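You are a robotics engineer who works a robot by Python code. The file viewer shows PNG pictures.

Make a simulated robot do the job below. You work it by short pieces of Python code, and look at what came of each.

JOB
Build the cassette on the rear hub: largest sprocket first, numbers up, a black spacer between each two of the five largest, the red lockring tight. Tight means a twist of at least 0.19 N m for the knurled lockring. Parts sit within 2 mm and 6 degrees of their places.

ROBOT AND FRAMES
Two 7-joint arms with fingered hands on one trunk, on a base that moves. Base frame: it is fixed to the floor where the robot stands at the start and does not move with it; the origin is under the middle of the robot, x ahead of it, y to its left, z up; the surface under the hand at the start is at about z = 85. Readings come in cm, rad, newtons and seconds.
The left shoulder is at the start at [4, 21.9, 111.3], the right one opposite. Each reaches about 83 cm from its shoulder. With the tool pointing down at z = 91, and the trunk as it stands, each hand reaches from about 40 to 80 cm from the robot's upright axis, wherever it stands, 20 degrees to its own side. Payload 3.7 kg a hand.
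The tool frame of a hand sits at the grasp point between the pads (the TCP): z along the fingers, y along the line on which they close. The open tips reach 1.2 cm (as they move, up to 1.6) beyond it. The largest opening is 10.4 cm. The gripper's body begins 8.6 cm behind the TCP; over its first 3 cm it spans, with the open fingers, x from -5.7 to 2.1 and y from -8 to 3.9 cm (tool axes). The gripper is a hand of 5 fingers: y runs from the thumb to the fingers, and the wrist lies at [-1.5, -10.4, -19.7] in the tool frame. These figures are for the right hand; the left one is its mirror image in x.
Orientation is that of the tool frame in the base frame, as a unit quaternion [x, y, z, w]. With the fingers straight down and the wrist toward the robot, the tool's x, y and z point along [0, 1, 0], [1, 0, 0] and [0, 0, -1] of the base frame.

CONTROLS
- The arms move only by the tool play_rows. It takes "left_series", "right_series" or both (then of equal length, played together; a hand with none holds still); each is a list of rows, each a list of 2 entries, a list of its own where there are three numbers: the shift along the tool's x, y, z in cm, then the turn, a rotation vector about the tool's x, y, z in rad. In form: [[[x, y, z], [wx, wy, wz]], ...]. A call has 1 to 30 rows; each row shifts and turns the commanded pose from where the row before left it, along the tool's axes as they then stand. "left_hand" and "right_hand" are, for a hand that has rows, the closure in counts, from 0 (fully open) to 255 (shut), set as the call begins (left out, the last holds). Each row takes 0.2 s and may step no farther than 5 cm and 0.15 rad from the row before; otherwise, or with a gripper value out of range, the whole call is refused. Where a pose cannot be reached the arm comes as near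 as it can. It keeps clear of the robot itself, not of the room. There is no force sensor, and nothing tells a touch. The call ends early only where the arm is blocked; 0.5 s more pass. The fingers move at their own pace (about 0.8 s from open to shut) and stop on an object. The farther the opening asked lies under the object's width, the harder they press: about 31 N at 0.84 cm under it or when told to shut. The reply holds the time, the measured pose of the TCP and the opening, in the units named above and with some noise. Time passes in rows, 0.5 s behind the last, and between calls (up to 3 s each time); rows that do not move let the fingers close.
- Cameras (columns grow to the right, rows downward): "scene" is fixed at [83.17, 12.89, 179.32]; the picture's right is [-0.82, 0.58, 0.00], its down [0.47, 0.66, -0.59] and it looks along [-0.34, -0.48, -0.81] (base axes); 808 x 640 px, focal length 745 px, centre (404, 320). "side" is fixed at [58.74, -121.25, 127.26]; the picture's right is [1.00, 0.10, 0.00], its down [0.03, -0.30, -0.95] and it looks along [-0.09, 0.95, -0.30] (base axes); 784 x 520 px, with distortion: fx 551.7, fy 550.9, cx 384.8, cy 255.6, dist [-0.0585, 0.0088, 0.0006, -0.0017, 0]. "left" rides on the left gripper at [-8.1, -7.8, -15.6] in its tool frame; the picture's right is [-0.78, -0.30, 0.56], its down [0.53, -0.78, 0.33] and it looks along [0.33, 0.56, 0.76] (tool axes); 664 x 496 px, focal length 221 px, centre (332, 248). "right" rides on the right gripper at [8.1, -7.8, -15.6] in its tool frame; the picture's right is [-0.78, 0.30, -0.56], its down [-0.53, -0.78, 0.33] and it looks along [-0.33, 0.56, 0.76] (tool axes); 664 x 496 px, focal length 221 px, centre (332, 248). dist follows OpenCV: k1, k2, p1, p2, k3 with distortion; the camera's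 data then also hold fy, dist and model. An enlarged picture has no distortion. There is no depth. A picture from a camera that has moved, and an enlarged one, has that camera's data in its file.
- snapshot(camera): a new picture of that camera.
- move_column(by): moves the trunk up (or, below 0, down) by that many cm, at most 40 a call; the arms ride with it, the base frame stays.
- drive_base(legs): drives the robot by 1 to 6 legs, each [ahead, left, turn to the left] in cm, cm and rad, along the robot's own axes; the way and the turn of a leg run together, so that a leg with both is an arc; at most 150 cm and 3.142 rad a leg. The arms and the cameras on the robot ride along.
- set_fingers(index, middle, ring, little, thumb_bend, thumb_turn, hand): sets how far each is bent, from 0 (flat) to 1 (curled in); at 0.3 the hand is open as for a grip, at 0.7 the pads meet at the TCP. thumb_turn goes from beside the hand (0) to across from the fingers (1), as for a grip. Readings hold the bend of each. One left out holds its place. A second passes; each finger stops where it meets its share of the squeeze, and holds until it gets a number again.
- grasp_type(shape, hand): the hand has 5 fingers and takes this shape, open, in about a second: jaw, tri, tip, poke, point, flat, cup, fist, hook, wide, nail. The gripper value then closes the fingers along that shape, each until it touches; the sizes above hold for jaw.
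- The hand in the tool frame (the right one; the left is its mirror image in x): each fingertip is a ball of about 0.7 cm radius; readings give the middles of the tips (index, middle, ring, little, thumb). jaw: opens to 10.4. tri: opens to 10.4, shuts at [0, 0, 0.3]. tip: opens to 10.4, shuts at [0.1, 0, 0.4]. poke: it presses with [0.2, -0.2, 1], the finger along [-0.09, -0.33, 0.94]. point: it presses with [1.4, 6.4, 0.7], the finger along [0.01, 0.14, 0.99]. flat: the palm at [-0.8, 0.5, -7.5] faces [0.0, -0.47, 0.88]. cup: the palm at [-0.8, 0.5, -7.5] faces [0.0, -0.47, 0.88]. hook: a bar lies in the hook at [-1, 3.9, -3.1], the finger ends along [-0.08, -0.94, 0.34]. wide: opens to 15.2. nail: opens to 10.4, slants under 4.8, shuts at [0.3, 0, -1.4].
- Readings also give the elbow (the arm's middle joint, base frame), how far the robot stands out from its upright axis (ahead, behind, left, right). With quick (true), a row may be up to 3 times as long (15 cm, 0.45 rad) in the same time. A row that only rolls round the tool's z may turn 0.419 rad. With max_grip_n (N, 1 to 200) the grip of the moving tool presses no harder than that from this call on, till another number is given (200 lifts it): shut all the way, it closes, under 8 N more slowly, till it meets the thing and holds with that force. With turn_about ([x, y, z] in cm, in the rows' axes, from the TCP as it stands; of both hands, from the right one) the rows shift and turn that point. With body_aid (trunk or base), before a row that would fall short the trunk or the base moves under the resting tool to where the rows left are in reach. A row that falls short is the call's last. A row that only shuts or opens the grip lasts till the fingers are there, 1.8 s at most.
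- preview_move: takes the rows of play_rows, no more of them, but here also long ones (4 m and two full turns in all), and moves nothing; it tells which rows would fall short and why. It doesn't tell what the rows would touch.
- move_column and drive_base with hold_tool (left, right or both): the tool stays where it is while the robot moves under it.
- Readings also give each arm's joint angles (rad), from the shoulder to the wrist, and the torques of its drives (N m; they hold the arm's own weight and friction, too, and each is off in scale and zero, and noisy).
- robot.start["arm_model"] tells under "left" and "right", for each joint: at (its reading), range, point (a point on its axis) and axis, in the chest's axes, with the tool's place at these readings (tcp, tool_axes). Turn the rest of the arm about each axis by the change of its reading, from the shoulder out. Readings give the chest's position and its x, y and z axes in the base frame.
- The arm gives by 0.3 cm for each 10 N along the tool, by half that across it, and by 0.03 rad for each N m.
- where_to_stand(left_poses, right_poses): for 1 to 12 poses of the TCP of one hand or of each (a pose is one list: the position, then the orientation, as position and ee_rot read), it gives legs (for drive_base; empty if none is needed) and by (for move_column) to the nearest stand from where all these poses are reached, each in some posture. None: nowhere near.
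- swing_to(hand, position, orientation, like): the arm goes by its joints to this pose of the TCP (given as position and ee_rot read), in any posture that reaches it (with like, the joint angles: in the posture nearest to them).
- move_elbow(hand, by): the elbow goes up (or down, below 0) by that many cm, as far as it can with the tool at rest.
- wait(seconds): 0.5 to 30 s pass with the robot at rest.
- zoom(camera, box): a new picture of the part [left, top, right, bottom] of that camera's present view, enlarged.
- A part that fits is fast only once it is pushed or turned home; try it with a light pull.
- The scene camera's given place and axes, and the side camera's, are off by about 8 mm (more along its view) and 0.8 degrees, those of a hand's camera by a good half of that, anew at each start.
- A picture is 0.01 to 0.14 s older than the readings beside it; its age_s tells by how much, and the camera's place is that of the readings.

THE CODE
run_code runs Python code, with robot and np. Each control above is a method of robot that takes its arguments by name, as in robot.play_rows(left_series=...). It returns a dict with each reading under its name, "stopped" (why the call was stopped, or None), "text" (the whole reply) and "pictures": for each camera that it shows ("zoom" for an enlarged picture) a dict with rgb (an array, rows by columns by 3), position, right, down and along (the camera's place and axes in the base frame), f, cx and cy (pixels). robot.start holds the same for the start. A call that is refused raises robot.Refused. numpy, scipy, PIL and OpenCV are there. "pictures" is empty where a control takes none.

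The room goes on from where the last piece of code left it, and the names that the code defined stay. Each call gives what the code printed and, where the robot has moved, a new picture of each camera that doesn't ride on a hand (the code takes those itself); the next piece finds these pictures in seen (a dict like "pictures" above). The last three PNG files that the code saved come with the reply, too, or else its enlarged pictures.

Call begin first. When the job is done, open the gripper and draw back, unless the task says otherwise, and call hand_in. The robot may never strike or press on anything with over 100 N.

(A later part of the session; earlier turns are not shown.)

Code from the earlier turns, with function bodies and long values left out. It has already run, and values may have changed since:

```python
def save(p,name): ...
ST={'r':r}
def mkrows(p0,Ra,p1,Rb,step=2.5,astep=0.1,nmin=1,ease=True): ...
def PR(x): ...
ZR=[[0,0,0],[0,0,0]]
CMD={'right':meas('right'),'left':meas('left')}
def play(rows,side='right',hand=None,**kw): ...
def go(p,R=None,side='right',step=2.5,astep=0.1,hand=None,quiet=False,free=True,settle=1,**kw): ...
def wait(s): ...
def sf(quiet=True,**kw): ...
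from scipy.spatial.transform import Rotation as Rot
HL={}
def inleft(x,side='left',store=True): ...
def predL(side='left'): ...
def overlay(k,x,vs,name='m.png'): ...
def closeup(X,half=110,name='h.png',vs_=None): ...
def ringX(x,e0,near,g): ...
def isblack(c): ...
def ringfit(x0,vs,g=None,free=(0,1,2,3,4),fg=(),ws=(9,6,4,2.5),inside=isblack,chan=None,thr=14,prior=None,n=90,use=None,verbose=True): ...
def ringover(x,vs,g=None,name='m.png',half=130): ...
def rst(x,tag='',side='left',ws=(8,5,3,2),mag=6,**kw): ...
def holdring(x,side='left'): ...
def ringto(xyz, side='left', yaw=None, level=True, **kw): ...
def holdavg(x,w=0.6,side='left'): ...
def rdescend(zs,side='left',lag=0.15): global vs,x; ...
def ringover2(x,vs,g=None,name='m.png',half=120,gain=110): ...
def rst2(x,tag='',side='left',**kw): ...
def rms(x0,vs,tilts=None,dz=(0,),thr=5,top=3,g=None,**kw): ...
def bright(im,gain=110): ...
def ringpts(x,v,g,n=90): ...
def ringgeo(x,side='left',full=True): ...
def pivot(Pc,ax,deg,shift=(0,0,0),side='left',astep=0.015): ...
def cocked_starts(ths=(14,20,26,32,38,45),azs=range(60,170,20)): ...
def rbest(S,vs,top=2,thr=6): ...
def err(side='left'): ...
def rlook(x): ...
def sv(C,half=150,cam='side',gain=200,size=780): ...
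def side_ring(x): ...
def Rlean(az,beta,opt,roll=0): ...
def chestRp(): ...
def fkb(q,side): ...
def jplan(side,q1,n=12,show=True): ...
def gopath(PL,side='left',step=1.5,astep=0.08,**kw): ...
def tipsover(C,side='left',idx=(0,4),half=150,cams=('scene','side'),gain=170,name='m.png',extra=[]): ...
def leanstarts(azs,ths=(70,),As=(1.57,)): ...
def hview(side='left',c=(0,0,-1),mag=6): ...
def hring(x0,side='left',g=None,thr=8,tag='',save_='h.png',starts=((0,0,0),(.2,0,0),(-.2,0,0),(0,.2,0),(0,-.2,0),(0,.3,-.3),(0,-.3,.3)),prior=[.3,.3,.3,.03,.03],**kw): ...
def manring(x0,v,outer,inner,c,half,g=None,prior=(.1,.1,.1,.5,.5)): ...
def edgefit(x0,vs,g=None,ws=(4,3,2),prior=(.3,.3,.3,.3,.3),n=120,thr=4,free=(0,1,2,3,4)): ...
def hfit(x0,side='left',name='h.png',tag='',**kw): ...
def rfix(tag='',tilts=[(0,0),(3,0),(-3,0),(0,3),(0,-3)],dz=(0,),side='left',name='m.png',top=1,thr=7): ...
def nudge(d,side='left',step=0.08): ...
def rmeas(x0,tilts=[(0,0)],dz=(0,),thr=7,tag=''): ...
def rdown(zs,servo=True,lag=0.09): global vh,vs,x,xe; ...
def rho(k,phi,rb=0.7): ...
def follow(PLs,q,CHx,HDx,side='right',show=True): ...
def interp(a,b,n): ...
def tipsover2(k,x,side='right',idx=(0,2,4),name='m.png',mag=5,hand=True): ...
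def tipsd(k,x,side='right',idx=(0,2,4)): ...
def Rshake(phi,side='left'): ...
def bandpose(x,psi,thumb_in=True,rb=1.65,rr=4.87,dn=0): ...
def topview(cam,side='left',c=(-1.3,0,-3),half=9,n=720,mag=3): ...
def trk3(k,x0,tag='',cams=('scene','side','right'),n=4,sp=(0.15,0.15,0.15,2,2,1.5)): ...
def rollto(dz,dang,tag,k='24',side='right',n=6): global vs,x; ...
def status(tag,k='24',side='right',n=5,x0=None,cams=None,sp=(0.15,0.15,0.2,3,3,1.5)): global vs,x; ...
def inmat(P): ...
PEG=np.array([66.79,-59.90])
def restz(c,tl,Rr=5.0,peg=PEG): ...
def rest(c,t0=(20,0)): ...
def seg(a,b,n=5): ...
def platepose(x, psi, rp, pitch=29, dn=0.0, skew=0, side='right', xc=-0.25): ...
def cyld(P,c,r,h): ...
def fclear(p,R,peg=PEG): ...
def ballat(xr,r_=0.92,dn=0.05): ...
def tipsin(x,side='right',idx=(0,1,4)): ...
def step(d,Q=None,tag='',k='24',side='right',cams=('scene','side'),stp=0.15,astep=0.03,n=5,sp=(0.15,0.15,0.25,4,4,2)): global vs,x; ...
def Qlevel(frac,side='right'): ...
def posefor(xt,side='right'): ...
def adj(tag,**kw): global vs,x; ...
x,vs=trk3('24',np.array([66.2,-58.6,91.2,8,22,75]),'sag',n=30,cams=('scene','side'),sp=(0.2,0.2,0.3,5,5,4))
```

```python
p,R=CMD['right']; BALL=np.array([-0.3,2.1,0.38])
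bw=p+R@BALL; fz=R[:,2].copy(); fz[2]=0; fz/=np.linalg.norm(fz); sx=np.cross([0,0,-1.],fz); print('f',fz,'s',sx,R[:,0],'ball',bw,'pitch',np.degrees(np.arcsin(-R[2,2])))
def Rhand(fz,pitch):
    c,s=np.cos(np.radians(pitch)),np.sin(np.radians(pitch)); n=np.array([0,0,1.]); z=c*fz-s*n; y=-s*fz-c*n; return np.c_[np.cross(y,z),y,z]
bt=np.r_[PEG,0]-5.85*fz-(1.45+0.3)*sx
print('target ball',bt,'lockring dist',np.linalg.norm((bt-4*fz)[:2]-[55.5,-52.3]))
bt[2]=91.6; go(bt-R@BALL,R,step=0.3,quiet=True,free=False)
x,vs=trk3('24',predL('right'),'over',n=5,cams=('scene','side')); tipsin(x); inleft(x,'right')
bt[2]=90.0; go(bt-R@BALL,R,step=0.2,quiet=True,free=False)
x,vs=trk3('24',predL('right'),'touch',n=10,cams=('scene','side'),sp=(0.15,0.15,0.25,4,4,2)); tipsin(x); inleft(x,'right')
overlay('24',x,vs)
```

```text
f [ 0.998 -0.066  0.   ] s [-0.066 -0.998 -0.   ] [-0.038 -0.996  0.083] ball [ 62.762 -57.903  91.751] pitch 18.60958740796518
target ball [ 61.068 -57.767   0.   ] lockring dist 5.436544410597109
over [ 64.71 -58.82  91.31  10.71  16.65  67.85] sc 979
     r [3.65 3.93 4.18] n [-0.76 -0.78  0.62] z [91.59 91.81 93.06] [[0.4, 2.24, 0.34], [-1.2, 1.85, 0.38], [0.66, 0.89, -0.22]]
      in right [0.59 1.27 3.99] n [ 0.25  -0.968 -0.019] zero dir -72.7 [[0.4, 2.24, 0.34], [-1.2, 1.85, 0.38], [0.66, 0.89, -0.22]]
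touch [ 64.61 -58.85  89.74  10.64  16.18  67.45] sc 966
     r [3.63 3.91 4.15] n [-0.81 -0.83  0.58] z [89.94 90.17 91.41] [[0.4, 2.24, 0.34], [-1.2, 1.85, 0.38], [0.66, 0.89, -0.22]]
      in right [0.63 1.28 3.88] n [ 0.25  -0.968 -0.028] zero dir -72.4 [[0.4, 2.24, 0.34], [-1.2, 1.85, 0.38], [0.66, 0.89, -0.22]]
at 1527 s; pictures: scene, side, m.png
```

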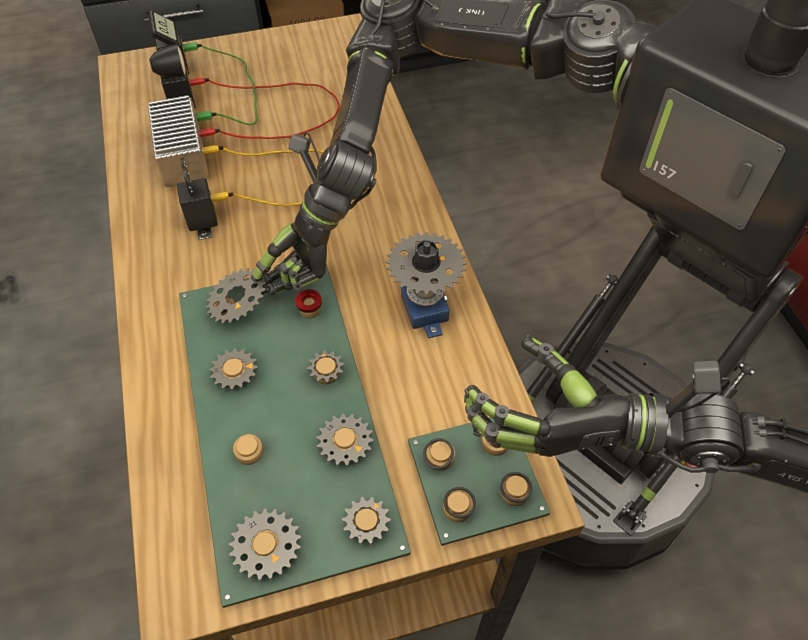

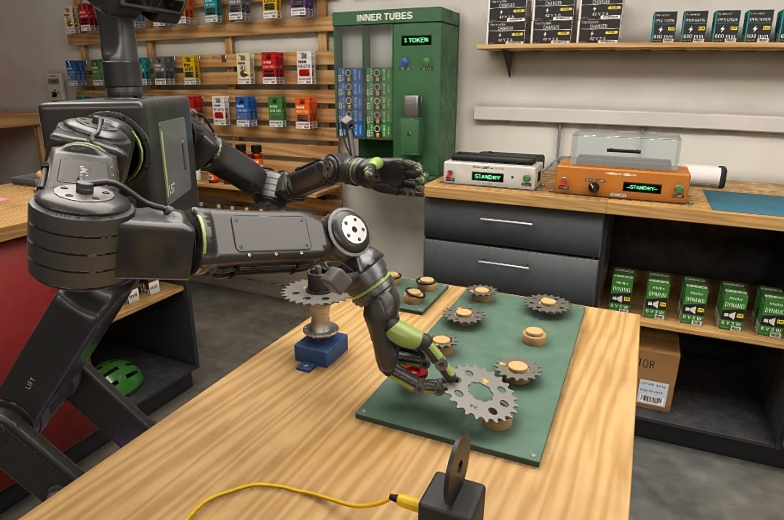

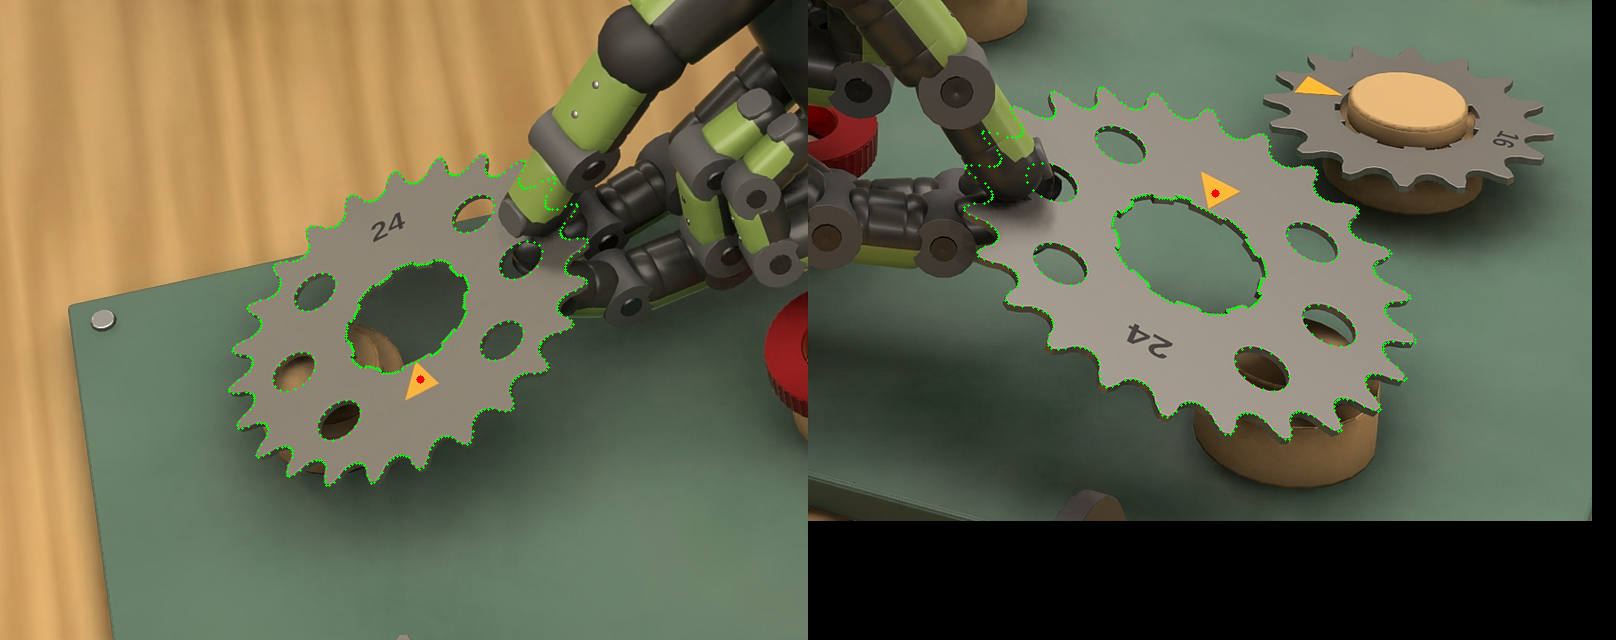

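```python
Q0=Rot.from_rotvec(fz*0).as_matrix()
Rs=CMD['right'][1]; Rt=Rot.from_rotvec(np.cross([0,0,1.],fz)*np.radians(37-18.6)).as_matrix()@Rs
print(np.degrees(np.arcsin(-Rt[2,2])),Rt[:,0])
rv=Rot.from_matrix(Rt@Rs.T).as_rotvec()
for s_,zb in ((0.2,89.55),(0.55,89.15),(1.0,88.8)):
    R=Rot.from_rotvec(rv*s_).as_matrix()@Rs; bt[2]=zb
    go(bt-R@BALL,R,step=0.12,astep=0.025,quiet=True,free=False)
    xg=x.copy(); xg[2]-=0.2; xg[3]*=0.85; xg[4]-=3.3
    x,vs=trk3('24',xg,'p',n=12,cams=('scene','side'),sp=(0.15,0.15,0.15,3,3,3)); tipsin(x); inleft(x,'right'); print('     clear',fclear(*CMD['right']))
overlay('24',x,vs)
```

```text
37.00958740796515 [-0.013 -0.997  0.07 ]
p [ 64.72 -58.82  89.44   9.32  14.28  66.9 ] sc 977
     r [3.68 4.05 4.18] n [-0.67 -0.81  0.51] z [89.68 89.77 90.94] [[0.39, 2.08, 0.38], [-1.2, 1.85, 0.38], [0.65, 1.0, -0.26]]
      in right [0.62 0.87 3.85] n [ 0.229 -0.965 -0.126] zero dir -72.4 [[0.39, 2.08, 0.38], [-1.2, 1.85, 0.38], [0.65, 1.0, -0.26]]
     clear (np.float64(1.27), np.float64(3.64))
p [ 64.82 -58.91  89.21   7.5   12.17  66.52] sc 965
     r [3.79 4.13 4.08] n [-0.77 -0.87  0.47] z [89.21 89.3  90.49] [[0.49, 2.11, 0.36], [-1.2, 1.85, 0.38], [0.65, 1.0, -0.26]]
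      in right [0.75 0.29 3.7 ] n [ 0.199 -0.941 -0.274] zero dir -72.9 [[0.49, 2.11, 0.36], [-1.2, 1.85, 0.38], [0.65, 1.0, -0.26]]
     clear (np.float64(1.15), np.float64(3.5))
p [ 64.93 -58.98  89.03   6.05  10.27  66.06] sc 964
     r [3.86 4.19 3.92] n [-0.74 -0.82  0.53] z [88.93 89.01 90.2 ] [[0.49, 2.11, 0.36], [-1.2, 1.85, 0.38], [0.65, 1.0, -0.26]]
      in right [ 0.88 -0.36  3.39] n [ 0.171 -0.881 -0.442] zero dir -74.0 [[0.49, 2.11, 0.36], [-1.2, 1.85, 0.38], [0.65, 1.0, -0.26]]
     clear (np.float64(1.05), np.float64(3.41))
at 1532 s; pictures: scene, side, m.png
```

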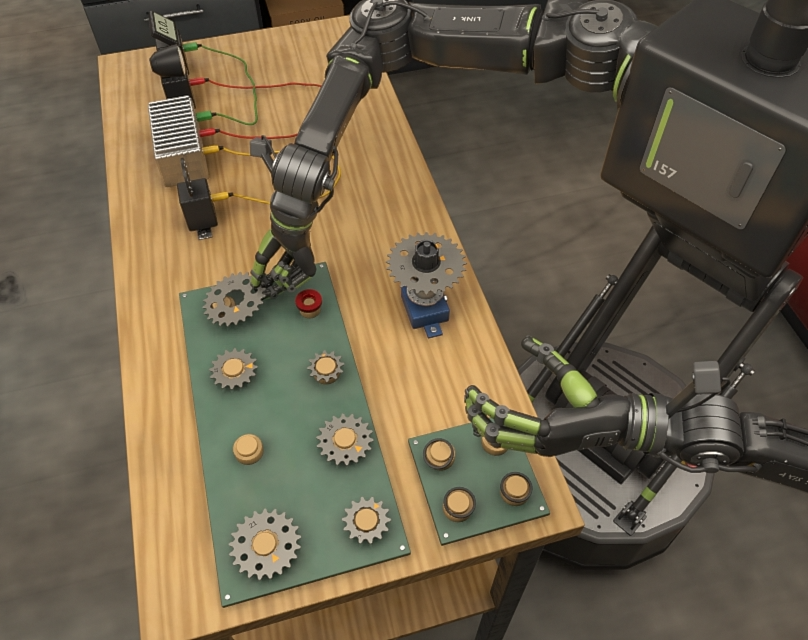

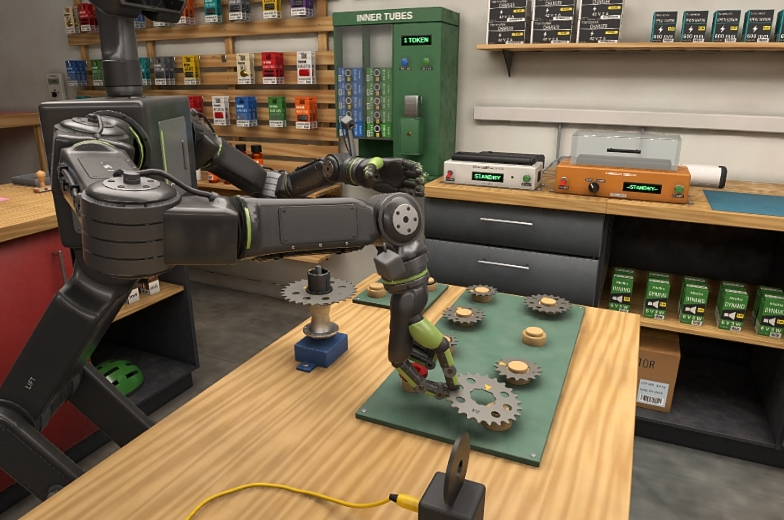

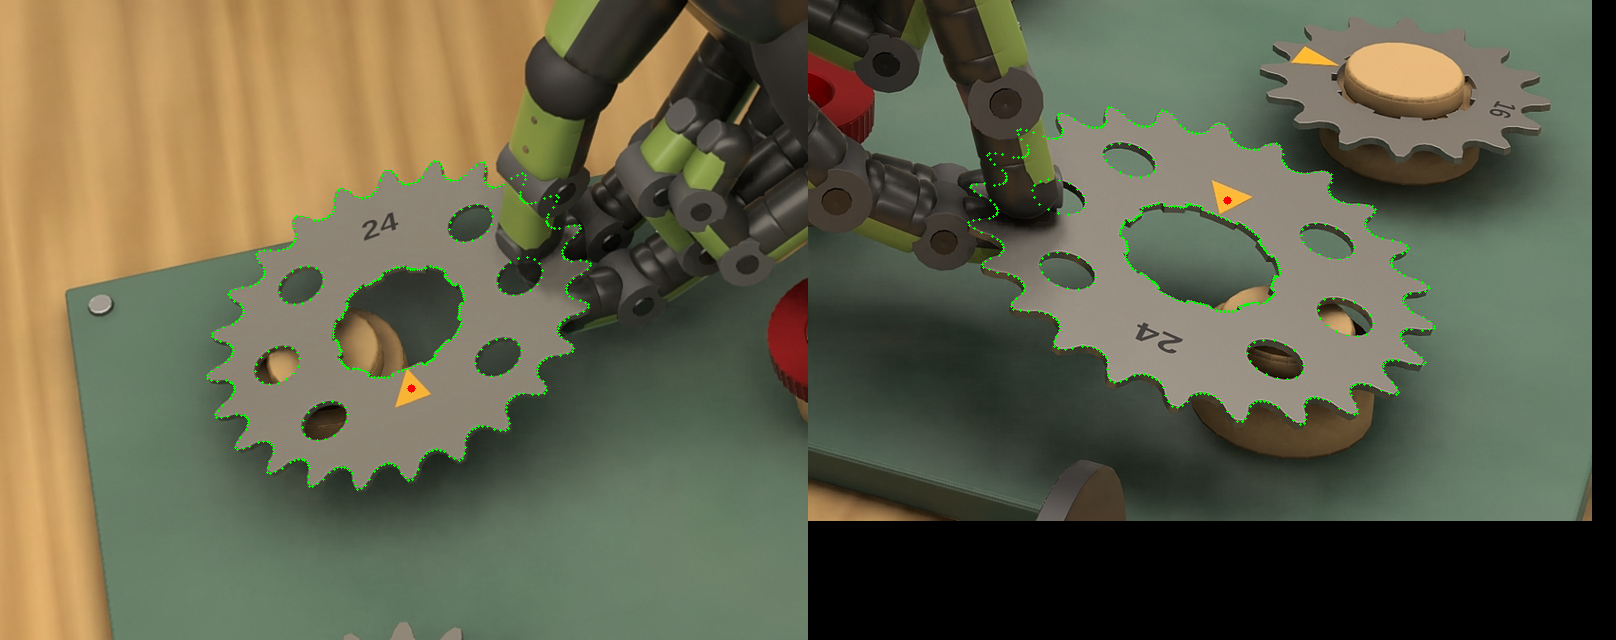

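```python
def tk(tag,n=8,sp=(0.15,0.15,0.15,3,3,2)):
    global x,vs
    x,vs=trk3('24',x,tag,n=n,cams=('scene','side'),sp=sp); tipsin(x); inleft(x,'right')
sf(middle=0.585); tk('mid')
sf(thumb_bend=0.73); tk('open')
sf(index=0.588); tk('idx')
overlay('24',x,vs)
```

```text
mid [ 64.87 -58.91  89.01  -6.43  13.18  67.2 ] sc 960
     r [3.71 4.34 4.12] n [-0.74 -0.93  0.51] z [89.01 88.66 90.29] [[0.48, 1.98, 0.39], [-1.23, 2.28, 0.37], [0.26, 1.01, -0.48]]
      in right [ 0.81 -0.31  3.35] n [-0.046 -0.912 -0.407] zero dir -68.9 [[0.48, 1.98, 0.39], [-1.23, 2.28, 0.37], [0.26, 1.01, -0.48]]
open [ 65.08 -58.86  88.99  -6.94  13.93  68.  ] sc 944
     r [3.81 4.41 3.42] n [-0.83 -0.9   1.25] z [88.97 88.72 90.86] [[0.41, 2.07, 0.43], [-1.26, 2.27, 0.37], [0.18, 0.01, -0.02]]
      in right [ 0.76 -0.42  3.52] n [-0.055 -0.917 -0.395] zero dir -69.3 [[0.41, 2.07, 0.43], [-1.26, 2.27, 0.37], [0.18, 0.01, -0.02]]
idx [ 65.1  -58.91  88.92  -1.56  11.76  67.95] sc 968
     r [3.99 4.45 3.43] n [-0.84 -0.87  1.39] z [88.81 88.72 90.86] [[0.57, 2.31, 0.4], [-1.26, 2.27, 0.37], [0.18, 0.01, -0.02]]
      in right [ 0.79 -0.37  3.59] n [ 0.039 -0.903 -0.428] zero dir -72.0 [[0.57, 2.31, 0.4], [-1.26, 2.27, 0.37], [0.18, 0.01, -0.02]]
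at 1535 s; pictures: scene, side, m.png
```

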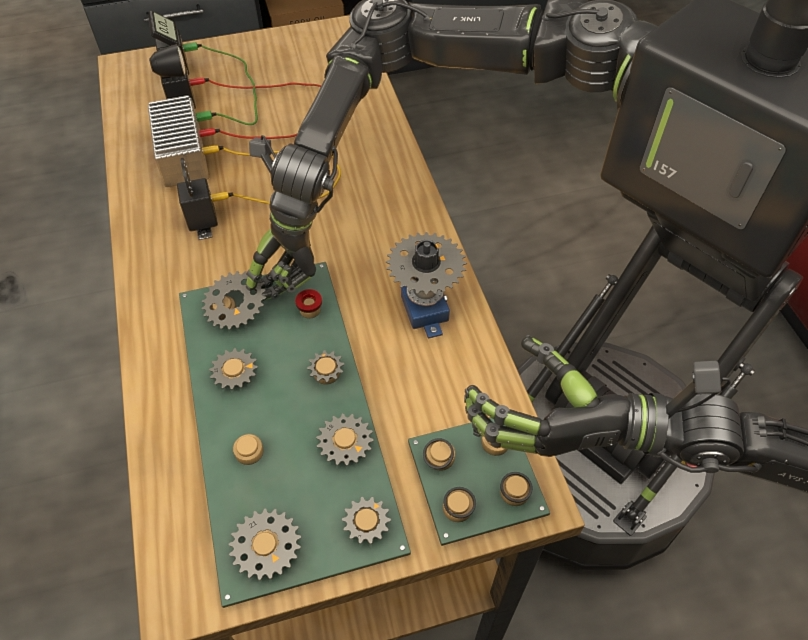

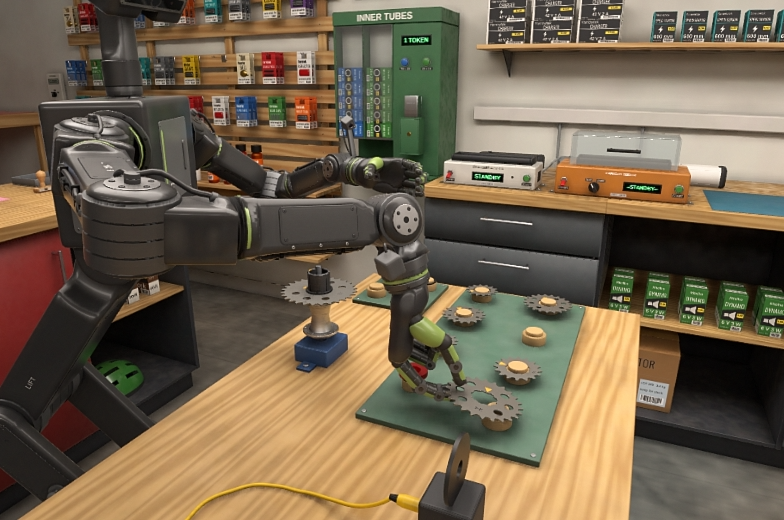

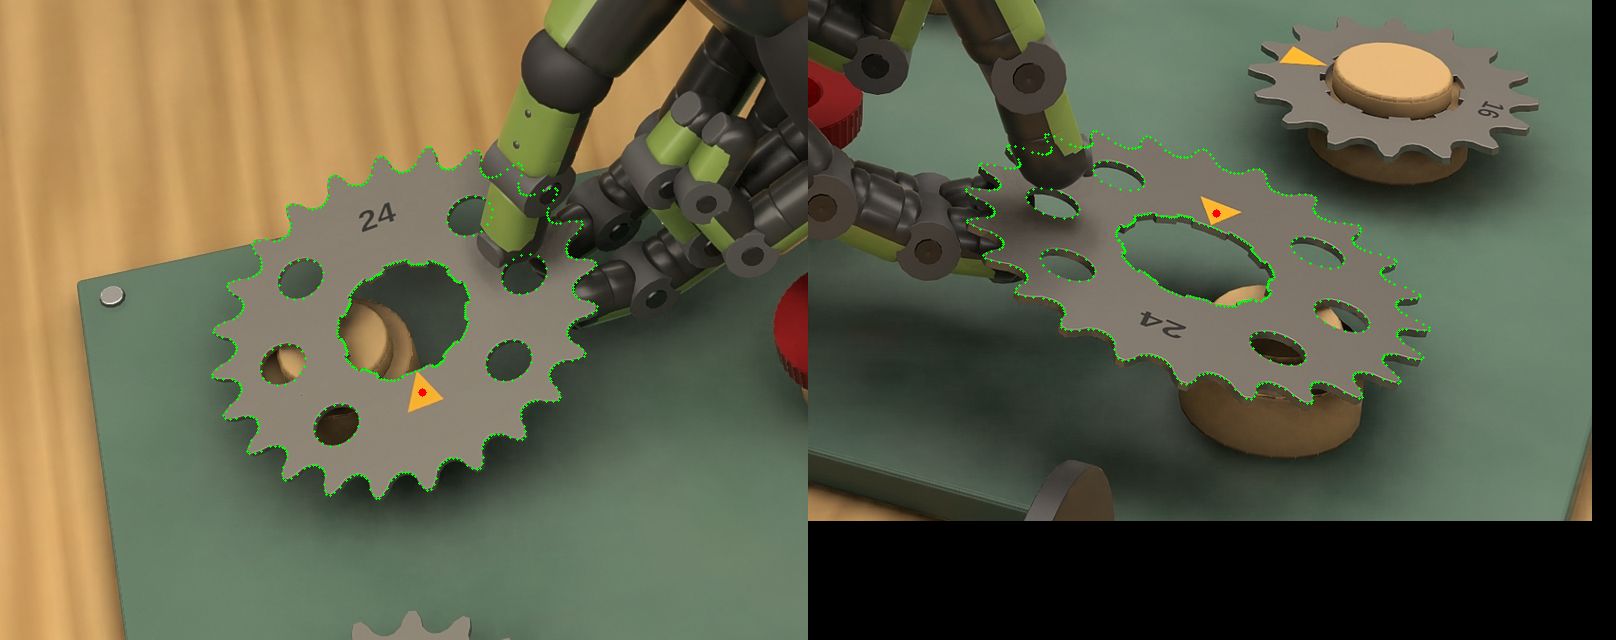

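```python
p,R=CMD['right']; IB=np.array([0.57,2.3,0.4]); iw=p+R@IB
R2=Rot.from_euler('z',-17,degrees=True).as_matrix()@R
go(iw-R2@IB,R2,step=0.1,astep=0.03,quiet=True,free=False); tk('yaw')
f2=R2[:,2].copy(); f2[2]=0; f2/=np.linalg.norm(f2)
nudge(0.4*f2+[0,0,-0.1],'right',step=0.1); tk('in')
print(fclear(*CMD['right']),ST['r']['right_joint angles'])
overlay('24',x,vs)
```

```text
yaw [ 65.63 -59.03  88.84   0.92  11.69  68.5 ] sc 973
     r [4.59 4.51 3.88] n [-0.9  -0.89  1.34] z [88.81 88.72 90.86] [[0.57, 2.31, 0.4], [-1.26, 2.27, 0.37], [0.18, 0.01, -0.02]]
      in right [-0.48 -0.64  3.91] n [ 0.022 -0.901 -0.434] zero dir -87.7 [[0.57, 2.31, 0.4], [-1.26, 2.27, 0.37], [0.18, 0.01, -0.02]]
in [ 66.01 -59.09  88.75   0.83  11.32  68.18] sc 970
     r [4.6  4.5  3.88] n [-0.84 -0.83  1.4 ] z [88.74 88.66 90.8 ] [[0.57, 2.31, 0.4], [-1.26, 2.27, 0.37], [0.18, 0.01, -0.02]]
      in right [-0.55 -0.64  3.89] n [ 0.023 -0.898 -0.44 ] zero dir -87.4 [[0.57, 2.31, 0.4], [-1.26, 2.27, 0.37], [0.18, 0.01, -0.02]]
(np.float64(0.95), np.float64(3.01)) [1.339, 1.026, -1.442, 1.522, -1.96, 1.4, 0.998]
at 1539 s; pictures: scene, side, m.png
```

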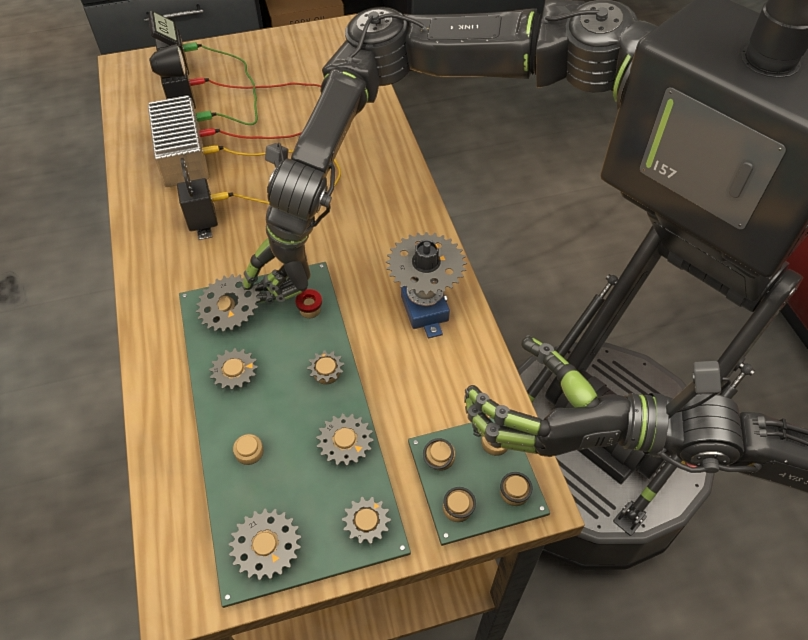

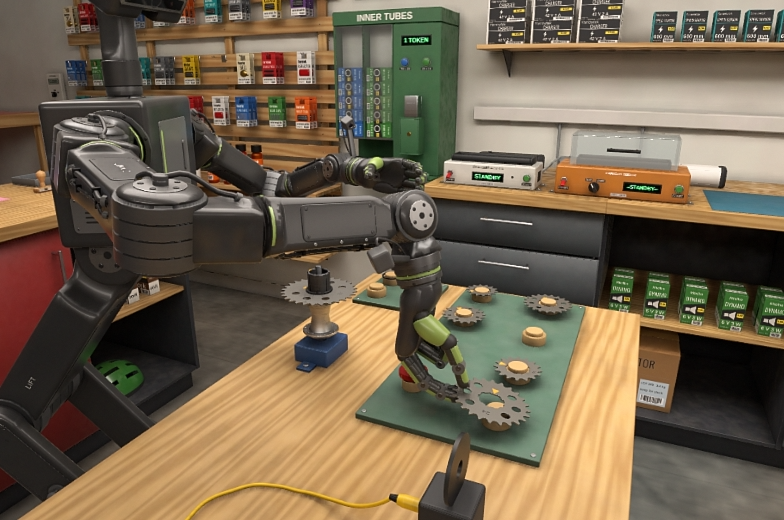

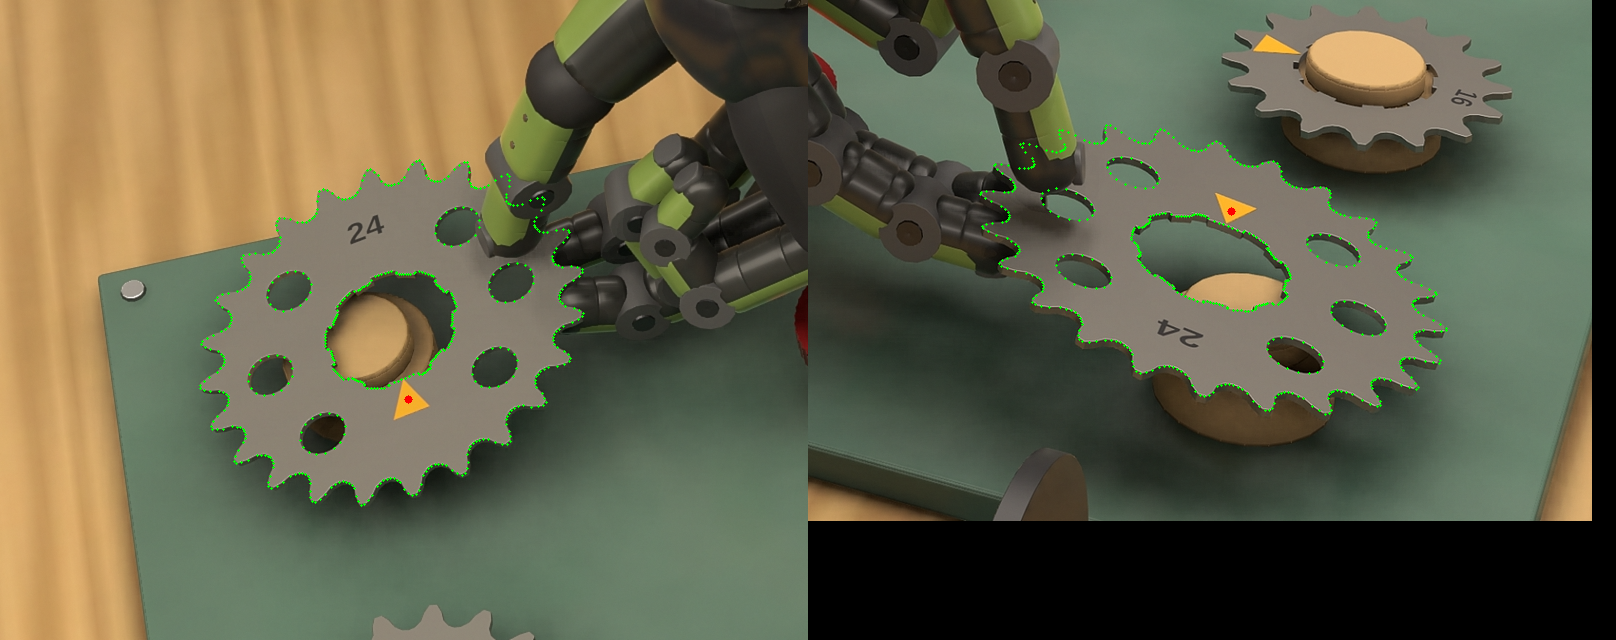

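```python
def rotabout(c,deg,d=(0,0,0),side='right',step=0.1,ax=(0,0,1.)):
    p,R=CMD[side]; PLs=[]
    for s_ in np.linspace(0,1,4)[1:]:
        Q=Rot.from_rotvec(np.array(ax)*np.radians(deg)*s_).as_matrix(); PLs.append((c+Q@(p-c)+np.array(d)*s_,Q@R))
    rows=[]
    for p1,R1 in PLs: rows+=mkrows(p,R,p1,R1,step,0.02,ease=False); p,R=p1,R1
    play(rows+[ZR],side)
cpt=np.array([68.24,-60.0,88.15])
rotabout(cpt,10,(0,0,-0.25))
xg=x.copy(); xg[1]-=0.4; xg[0]-=0.12; xg[5]+=10; xg[4]-=2; x=xg
tk('rot',n=10); print(x[:2]-PEG,fclear(*CMD['right']))
overlay('24',x,vs)
```

```text
rot [ 66.1  -59.46  88.63  -1.83   9.28  77.43] sc 976
     r [4.79 4.74 4.04] n [-0.9  -0.97  1.23] z [88.44 88.28 90.42] [[0.63, 2.21, 0.42], [-1.26, 2.27, 0.37], [0.18, 0.01, -0.02]]
      in right [-0.6  -0.87  3.97] n [ 0.016 -0.881 -0.472] zero dir -86.5 [[0.63, 2.21, 0.42], [-1.26, 2.27, 0.37], [0.18, 0.01, -0.02]]
[-0.688  0.437] (np.float64(0.7), np.float64(2.91))
at 1542 s; pictures: scene, side, m.png
```

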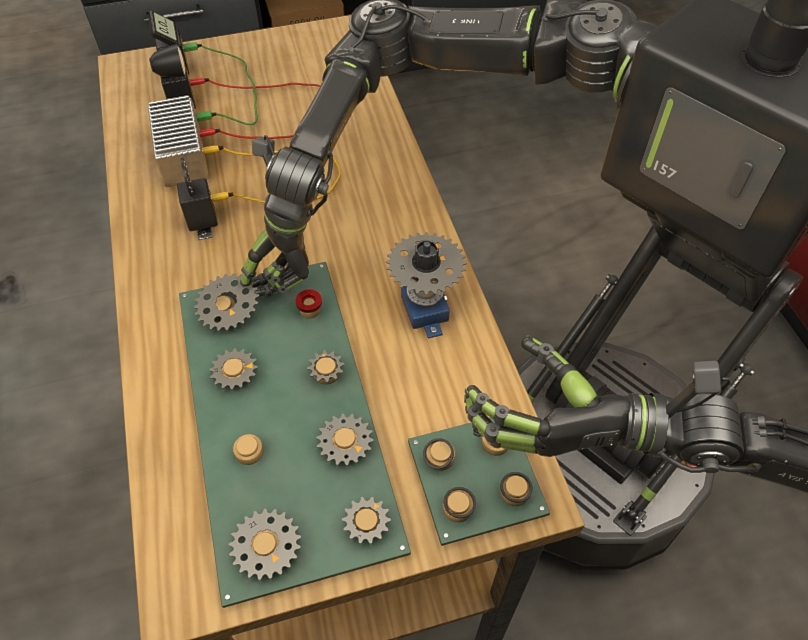

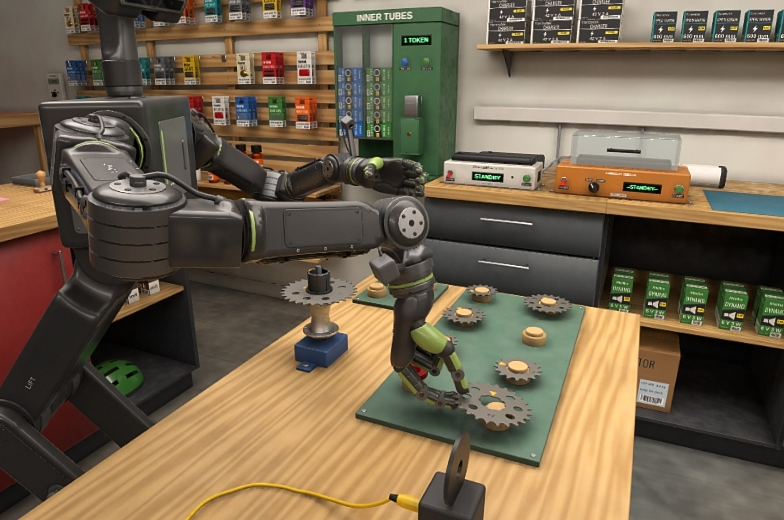

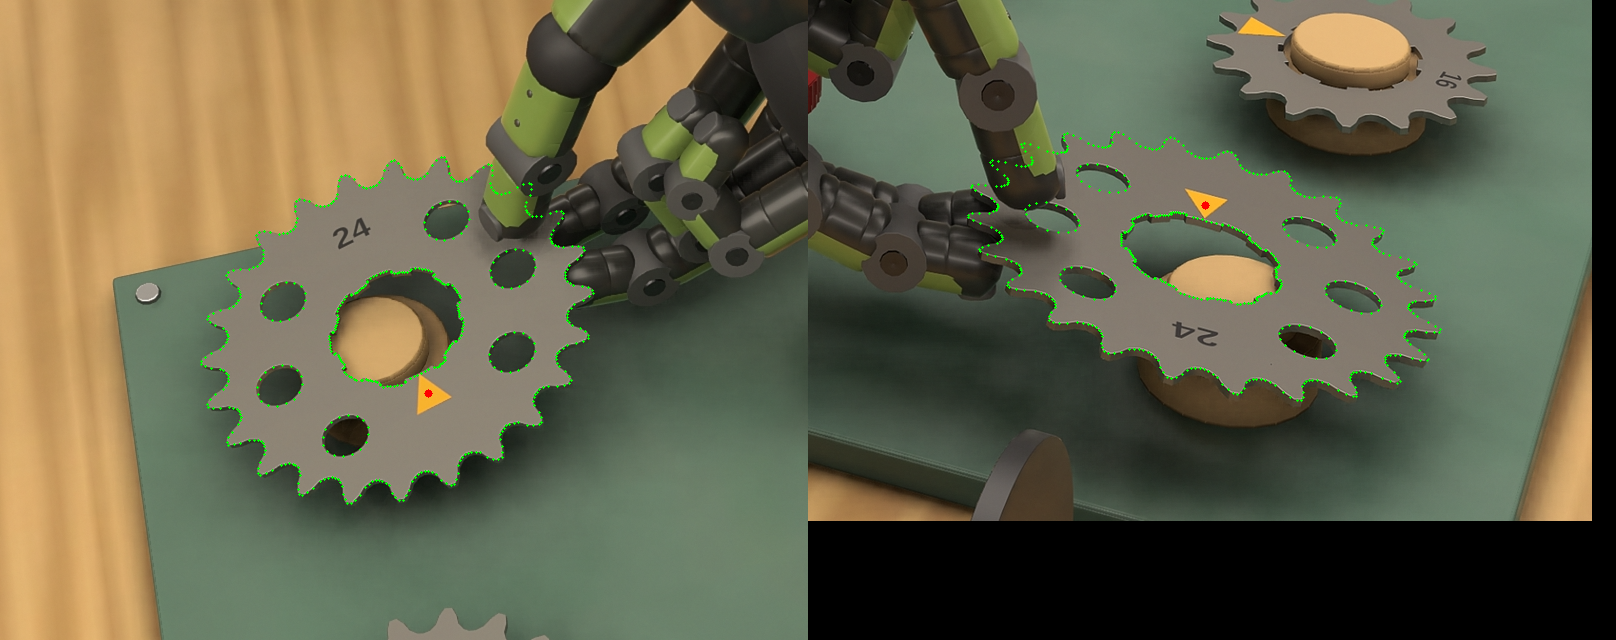

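```python
ud=np.r_[PEG-x[:2],0]; ud/=np.linalg.norm(ud); print(ud)
p,R=CMD['right']; bw=p+R@np.array([-0.3,2.25,0.4]); fz=R[:,2].copy(); fz[2]=0; fz/=np.linalg.norm(fz)
R2=Rot.from_rotvec(np.cross([0,0,1.],fz)*np.radians(3)).as_matrix()@R
b2=bw+0.35*ud+[0,0,-0.65]
print(bw,b2,fclear(b2-R2@np.array([-0.3,2.25,0.4]),R2))
go(b2-R2@np.array([-0.3,2.25,0.4]),R2,step=0.1,astep=0.02,quiet=True,free=False)
xg=x.copy(); xg[:2]+=0.25*ud[:2]; xg[2]-=0.2; xg[4]-=5; x=xg
tk('low',n=14,sp=(0.2,0.2,0.2,3,3,2)); print(x[:2]-PEG)
overlay('24',x,vs)
```

```text
[ 0.844 -0.537  0.   ]
[ 61.368 -59.148  88.319] [ 61.663 -59.336  87.669] (np.float64(0.14), np.float64(2.52))
low [ 66.27 -59.51  88.44  -1.4    4.07  78.56] sc 960
     r [4.64 4.49 3.56] n [-1.04 -1.04  1.06] z [87.66 87.59 89.67] [[0.57, 2.31, 0.41], [-1.26, 2.27, 0.37], [0.18, 0.01, -0.02]]
      in right [-0.68 -1.32  3.4 ] n [ 0.034 -0.806 -0.591] zero dir -88.2 [[0.57, 2.31, 0.41], [-1.26, 2.27, 0.37], [0.18, 0.01, -0.02]]
[-0.517  0.39 ]
at 1544 s; pictures: scene, side, m.png
```

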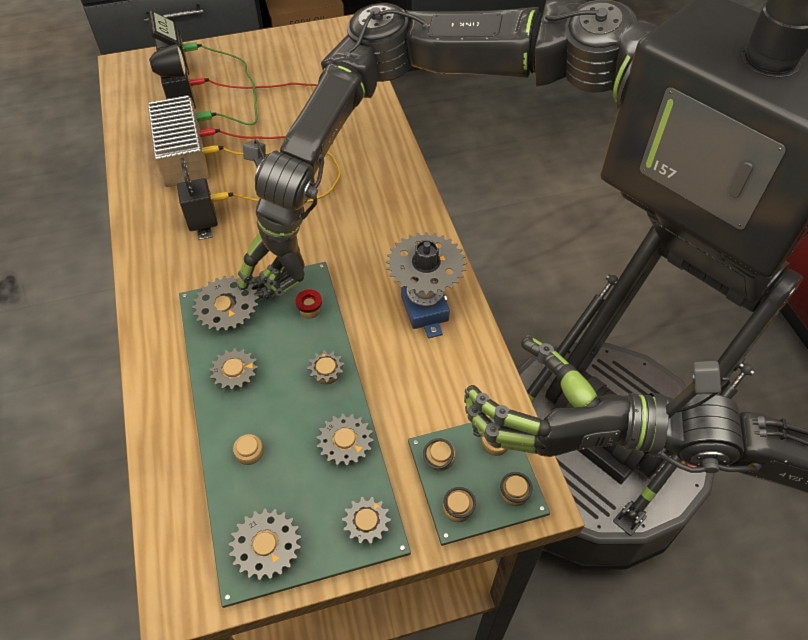

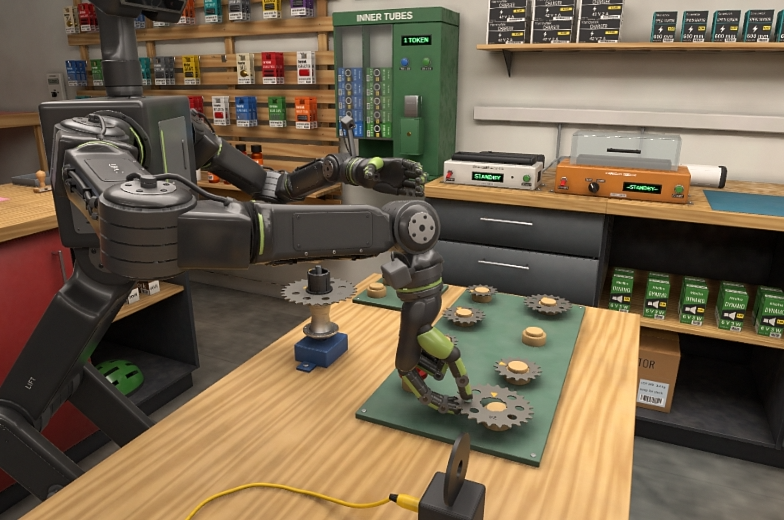

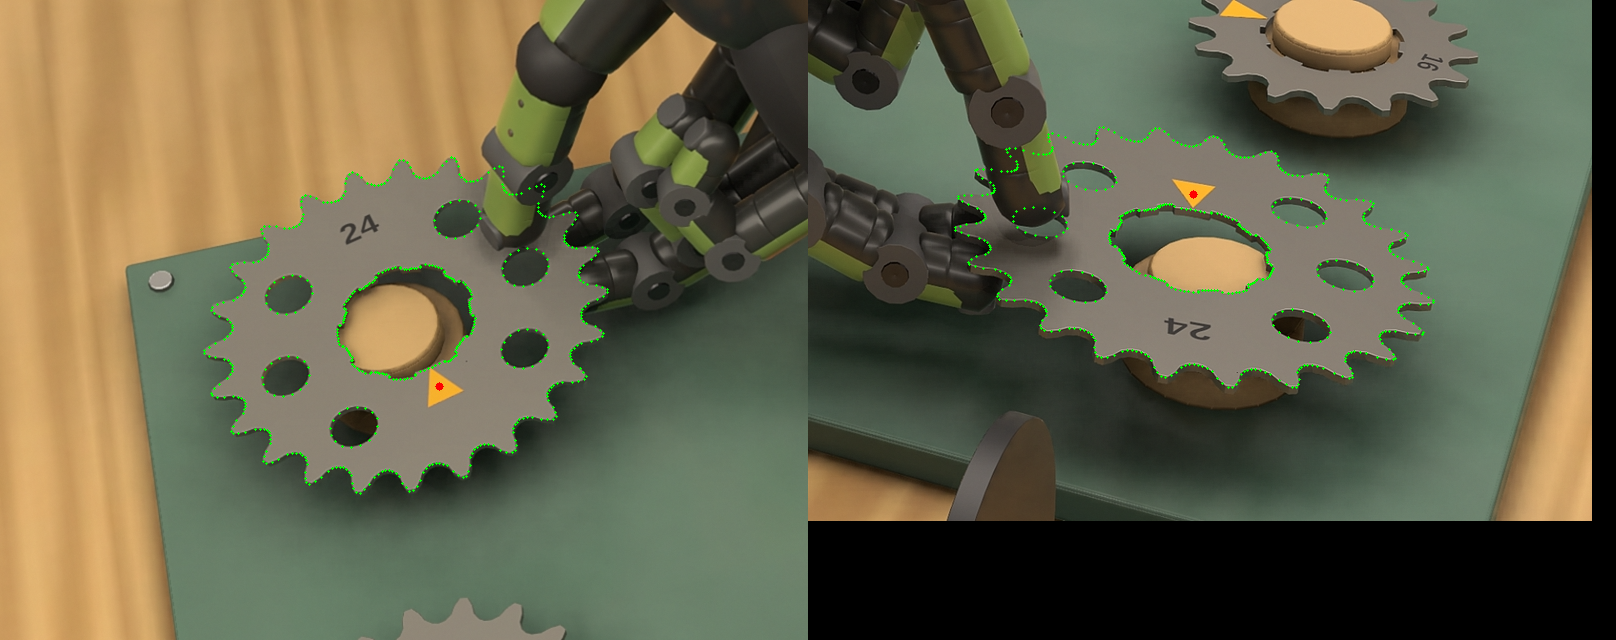

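```python
for i in range(3):
    d=PEG-x[:2]; ud=np.r_[d,0]/max(np.linalg.norm(d),1e-6)
    p,R=CMD['right']; fz=R[:,2].copy(); fz[2]=0; fz/=np.linalg.norm(fz)
    u=0.6*ud+0.4*fz if np.linalg.norm(d)>0.3 else fz
    nudge(0.35*u/np.linalg.norm(u),'right',step=0.09)
    x0=x.copy(); tk('push',n=10,sp=(0.2,0.2,0.25,3,3,2)); print(x[:2]-PEG)
    if x[2]<88.25: break
overlay('24',x,vs)
```

```text
push [ 66.3  -59.55  88.43  -2.52   3.71  80.03] sc 948
     r [4.25 4.09 3.15] n [-0.88 -0.85  1.22] z [87.77 87.7  89.78] [[0.57, 2.31, 0.41], [-1.26, 2.27, 0.37], [0.18, 0.01, -0.02]]
      in right [-0.76 -1.12  3.17] n [ 0.015 -0.801 -0.599] zero dir -88.7 [[0.57, 2.31, 0.41], [-1.26, 2.27, 0.37], [0.18, 0.01, -0.02]]
[-0.49   0.351]
push [ 66.33 -59.58  88.45  -2.34   4.41  81.1 ] sc 959
     r [4.05 3.86 2.97] n [-0.9  -0.88  1.21] z [87.8  87.73 89.81] [[0.57, 2.31, 0.41], [-1.26, 2.27, 0.37], [0.18, 0.01, -0.02]]
      in right [-0.84 -0.95  2.93] n [ 0.017 -0.808 -0.589] zero dir -89.6 [[0.57, 2.31, 0.41], [-1.26, 2.27, 0.37], [0.18, 0.01, -0.02]]
[-0.457  0.324]
push [ 66.37 -59.6   88.46  -3.01   4.75  82.28] sc 959
     r [3.98 3.72 2.92] n [-1.02 -0.97  1.1 ] z [87.73 87.66 89.74] [[0.57, 2.31, 0.41], [-1.26, 2.27, 0.37], [0.18, 0.01, -0.02]]
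      in right [-0.93 -0.78  2.69] n [ 0.004 -0.811 -0.585] zero dir -90.1 [[0.57, 2.31, 0.41], [-1.26, 2.27, 0.37], [0.18, 0.01, -0.02]]
[-0.423  0.297]
at 1549 s; pictures: scene, side, m.png
```

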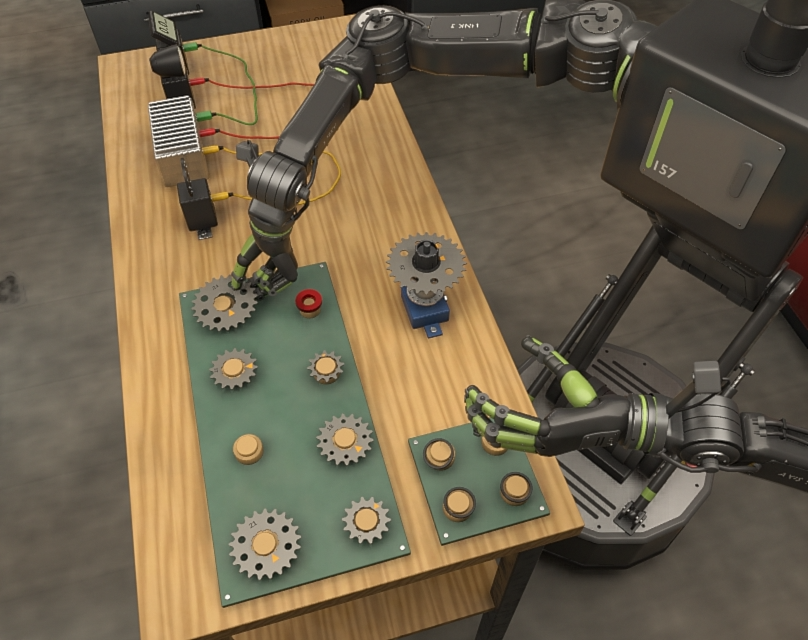

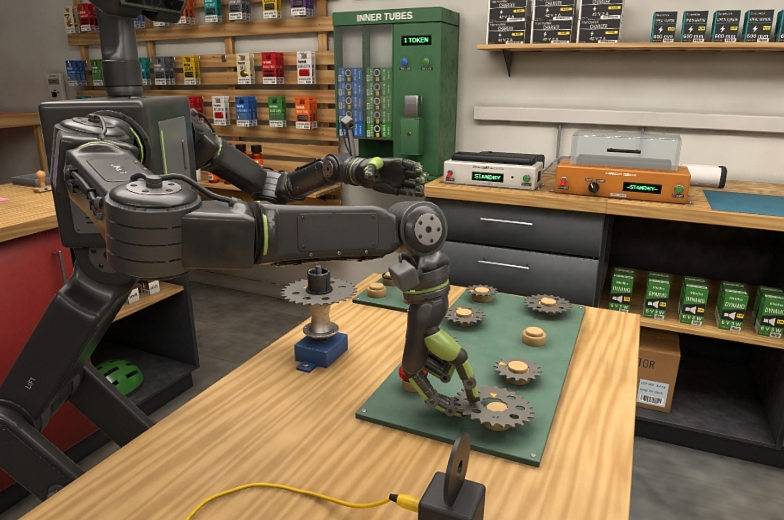

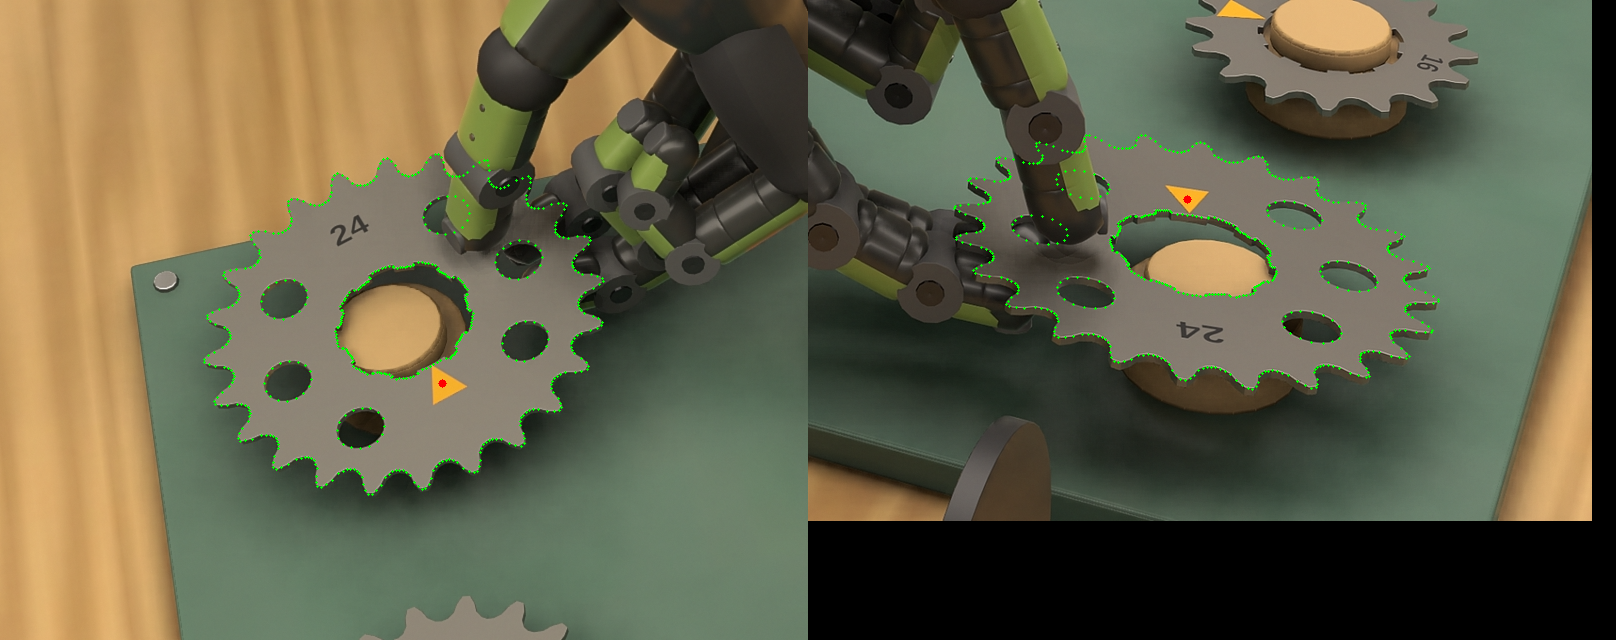

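```python
p,R=CMD['right']; fz=R[:,2].copy(); fz[2]=0; fz/=np.linalg.norm(fz); sx=np.cross([0,0,-1.],fz)
nudge(0.3*fz-0.1*sx,'right',step=0.09); tk('push')
nudge([0,0,0.45],'right',step=0.1); x[4]+=4; x[2]+=0.13; tk('up')
sf(thumb_bend=0.775); tk('t.775')
sf(thumb_bend=0.795); tk('t.795'); print(ST['r']['right_bend'])
overlay('24',x,vs)
```

```text
push [ 66.46 -59.55  88.45  -4.97   5.18  81.56] sc 937
     r [3.62 3.39 2.61] n [-0.85 -0.83  1.2 ] z [87.92 87.76 89.84] [[0.63, 2.21, 0.39], [-1.26, 2.27, 0.37], [0.18, 0.01, -0.02]]
      in right [-0.91 -0.62  2.54] n [-0.031 -0.812 -0.582] zero dir -88.3 [[0.63, 2.21, 0.39], [-1.26, 2.27, 0.37], [0.18, 0.01, -0.02]]
up [ 66.67 -59.43  88.41 -17.53  14.49  82.95] sc 893
     r [3.63 3.44 3.1 ] n [-1.38 -0.92  0.8 ] z [88.21 88.05 90.13] [[0.63, 2.21, 0.39], [-1.26, 2.27, 0.37], [0.18, 0.01, -0.02]]
      in right [-1.09 -0.38  2.99] n [-0.265 -0.853 -0.45 ] zero dir -82.0 [[0.63, 2.21, 0.39], [-1.26, 2.27, 0.37], [0.18, 0.01, -0.02]]
t.775 [ 66.83 -59.41  88.28 -10.8   16.64  85.07] sc 116
     r [3.81 3.54 3.6 ] n [-1.3  -1.05  0.61] z [88.22 88.06 89.94] [[0.63, 2.21, 0.39], [-1.26, 2.27, 0.37], [0.23, 0.44, -0.22]]
      in right [-1.14 -0.38  3.19] n [-0.157 -0.895 -0.417] zero dir -87.9 [[0.63, 2.21, 0.39], [-1.26, 2.27, 0.37], [0.23, 0.44, -0.22]]
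t.795 [ 66.85 -59.51  88.04  -4.16  18.67  82.48] sc 95
     r [3.96 3.41 4.09] n [-1.17 -0.88  0.48] z [88.14 88.14 89.75] [[0.67, 2.32, 0.37], [-1.26, 2.06, 0.47], [0.33, 0.89, -0.47]]
      in right [-1.06 -0.22  3.38] n [-0.049 -0.925 -0.377] zero dir -89.1 [[0.67, 2.32, 0.37], [-1.26, 2.06, 0.47], [0.33, 0.89, -0.47]]
[0.58, 0.58, 1.0, 1.0, 0.78, 1.0]
at 1555 s; pictures: scene, side, m.png
```

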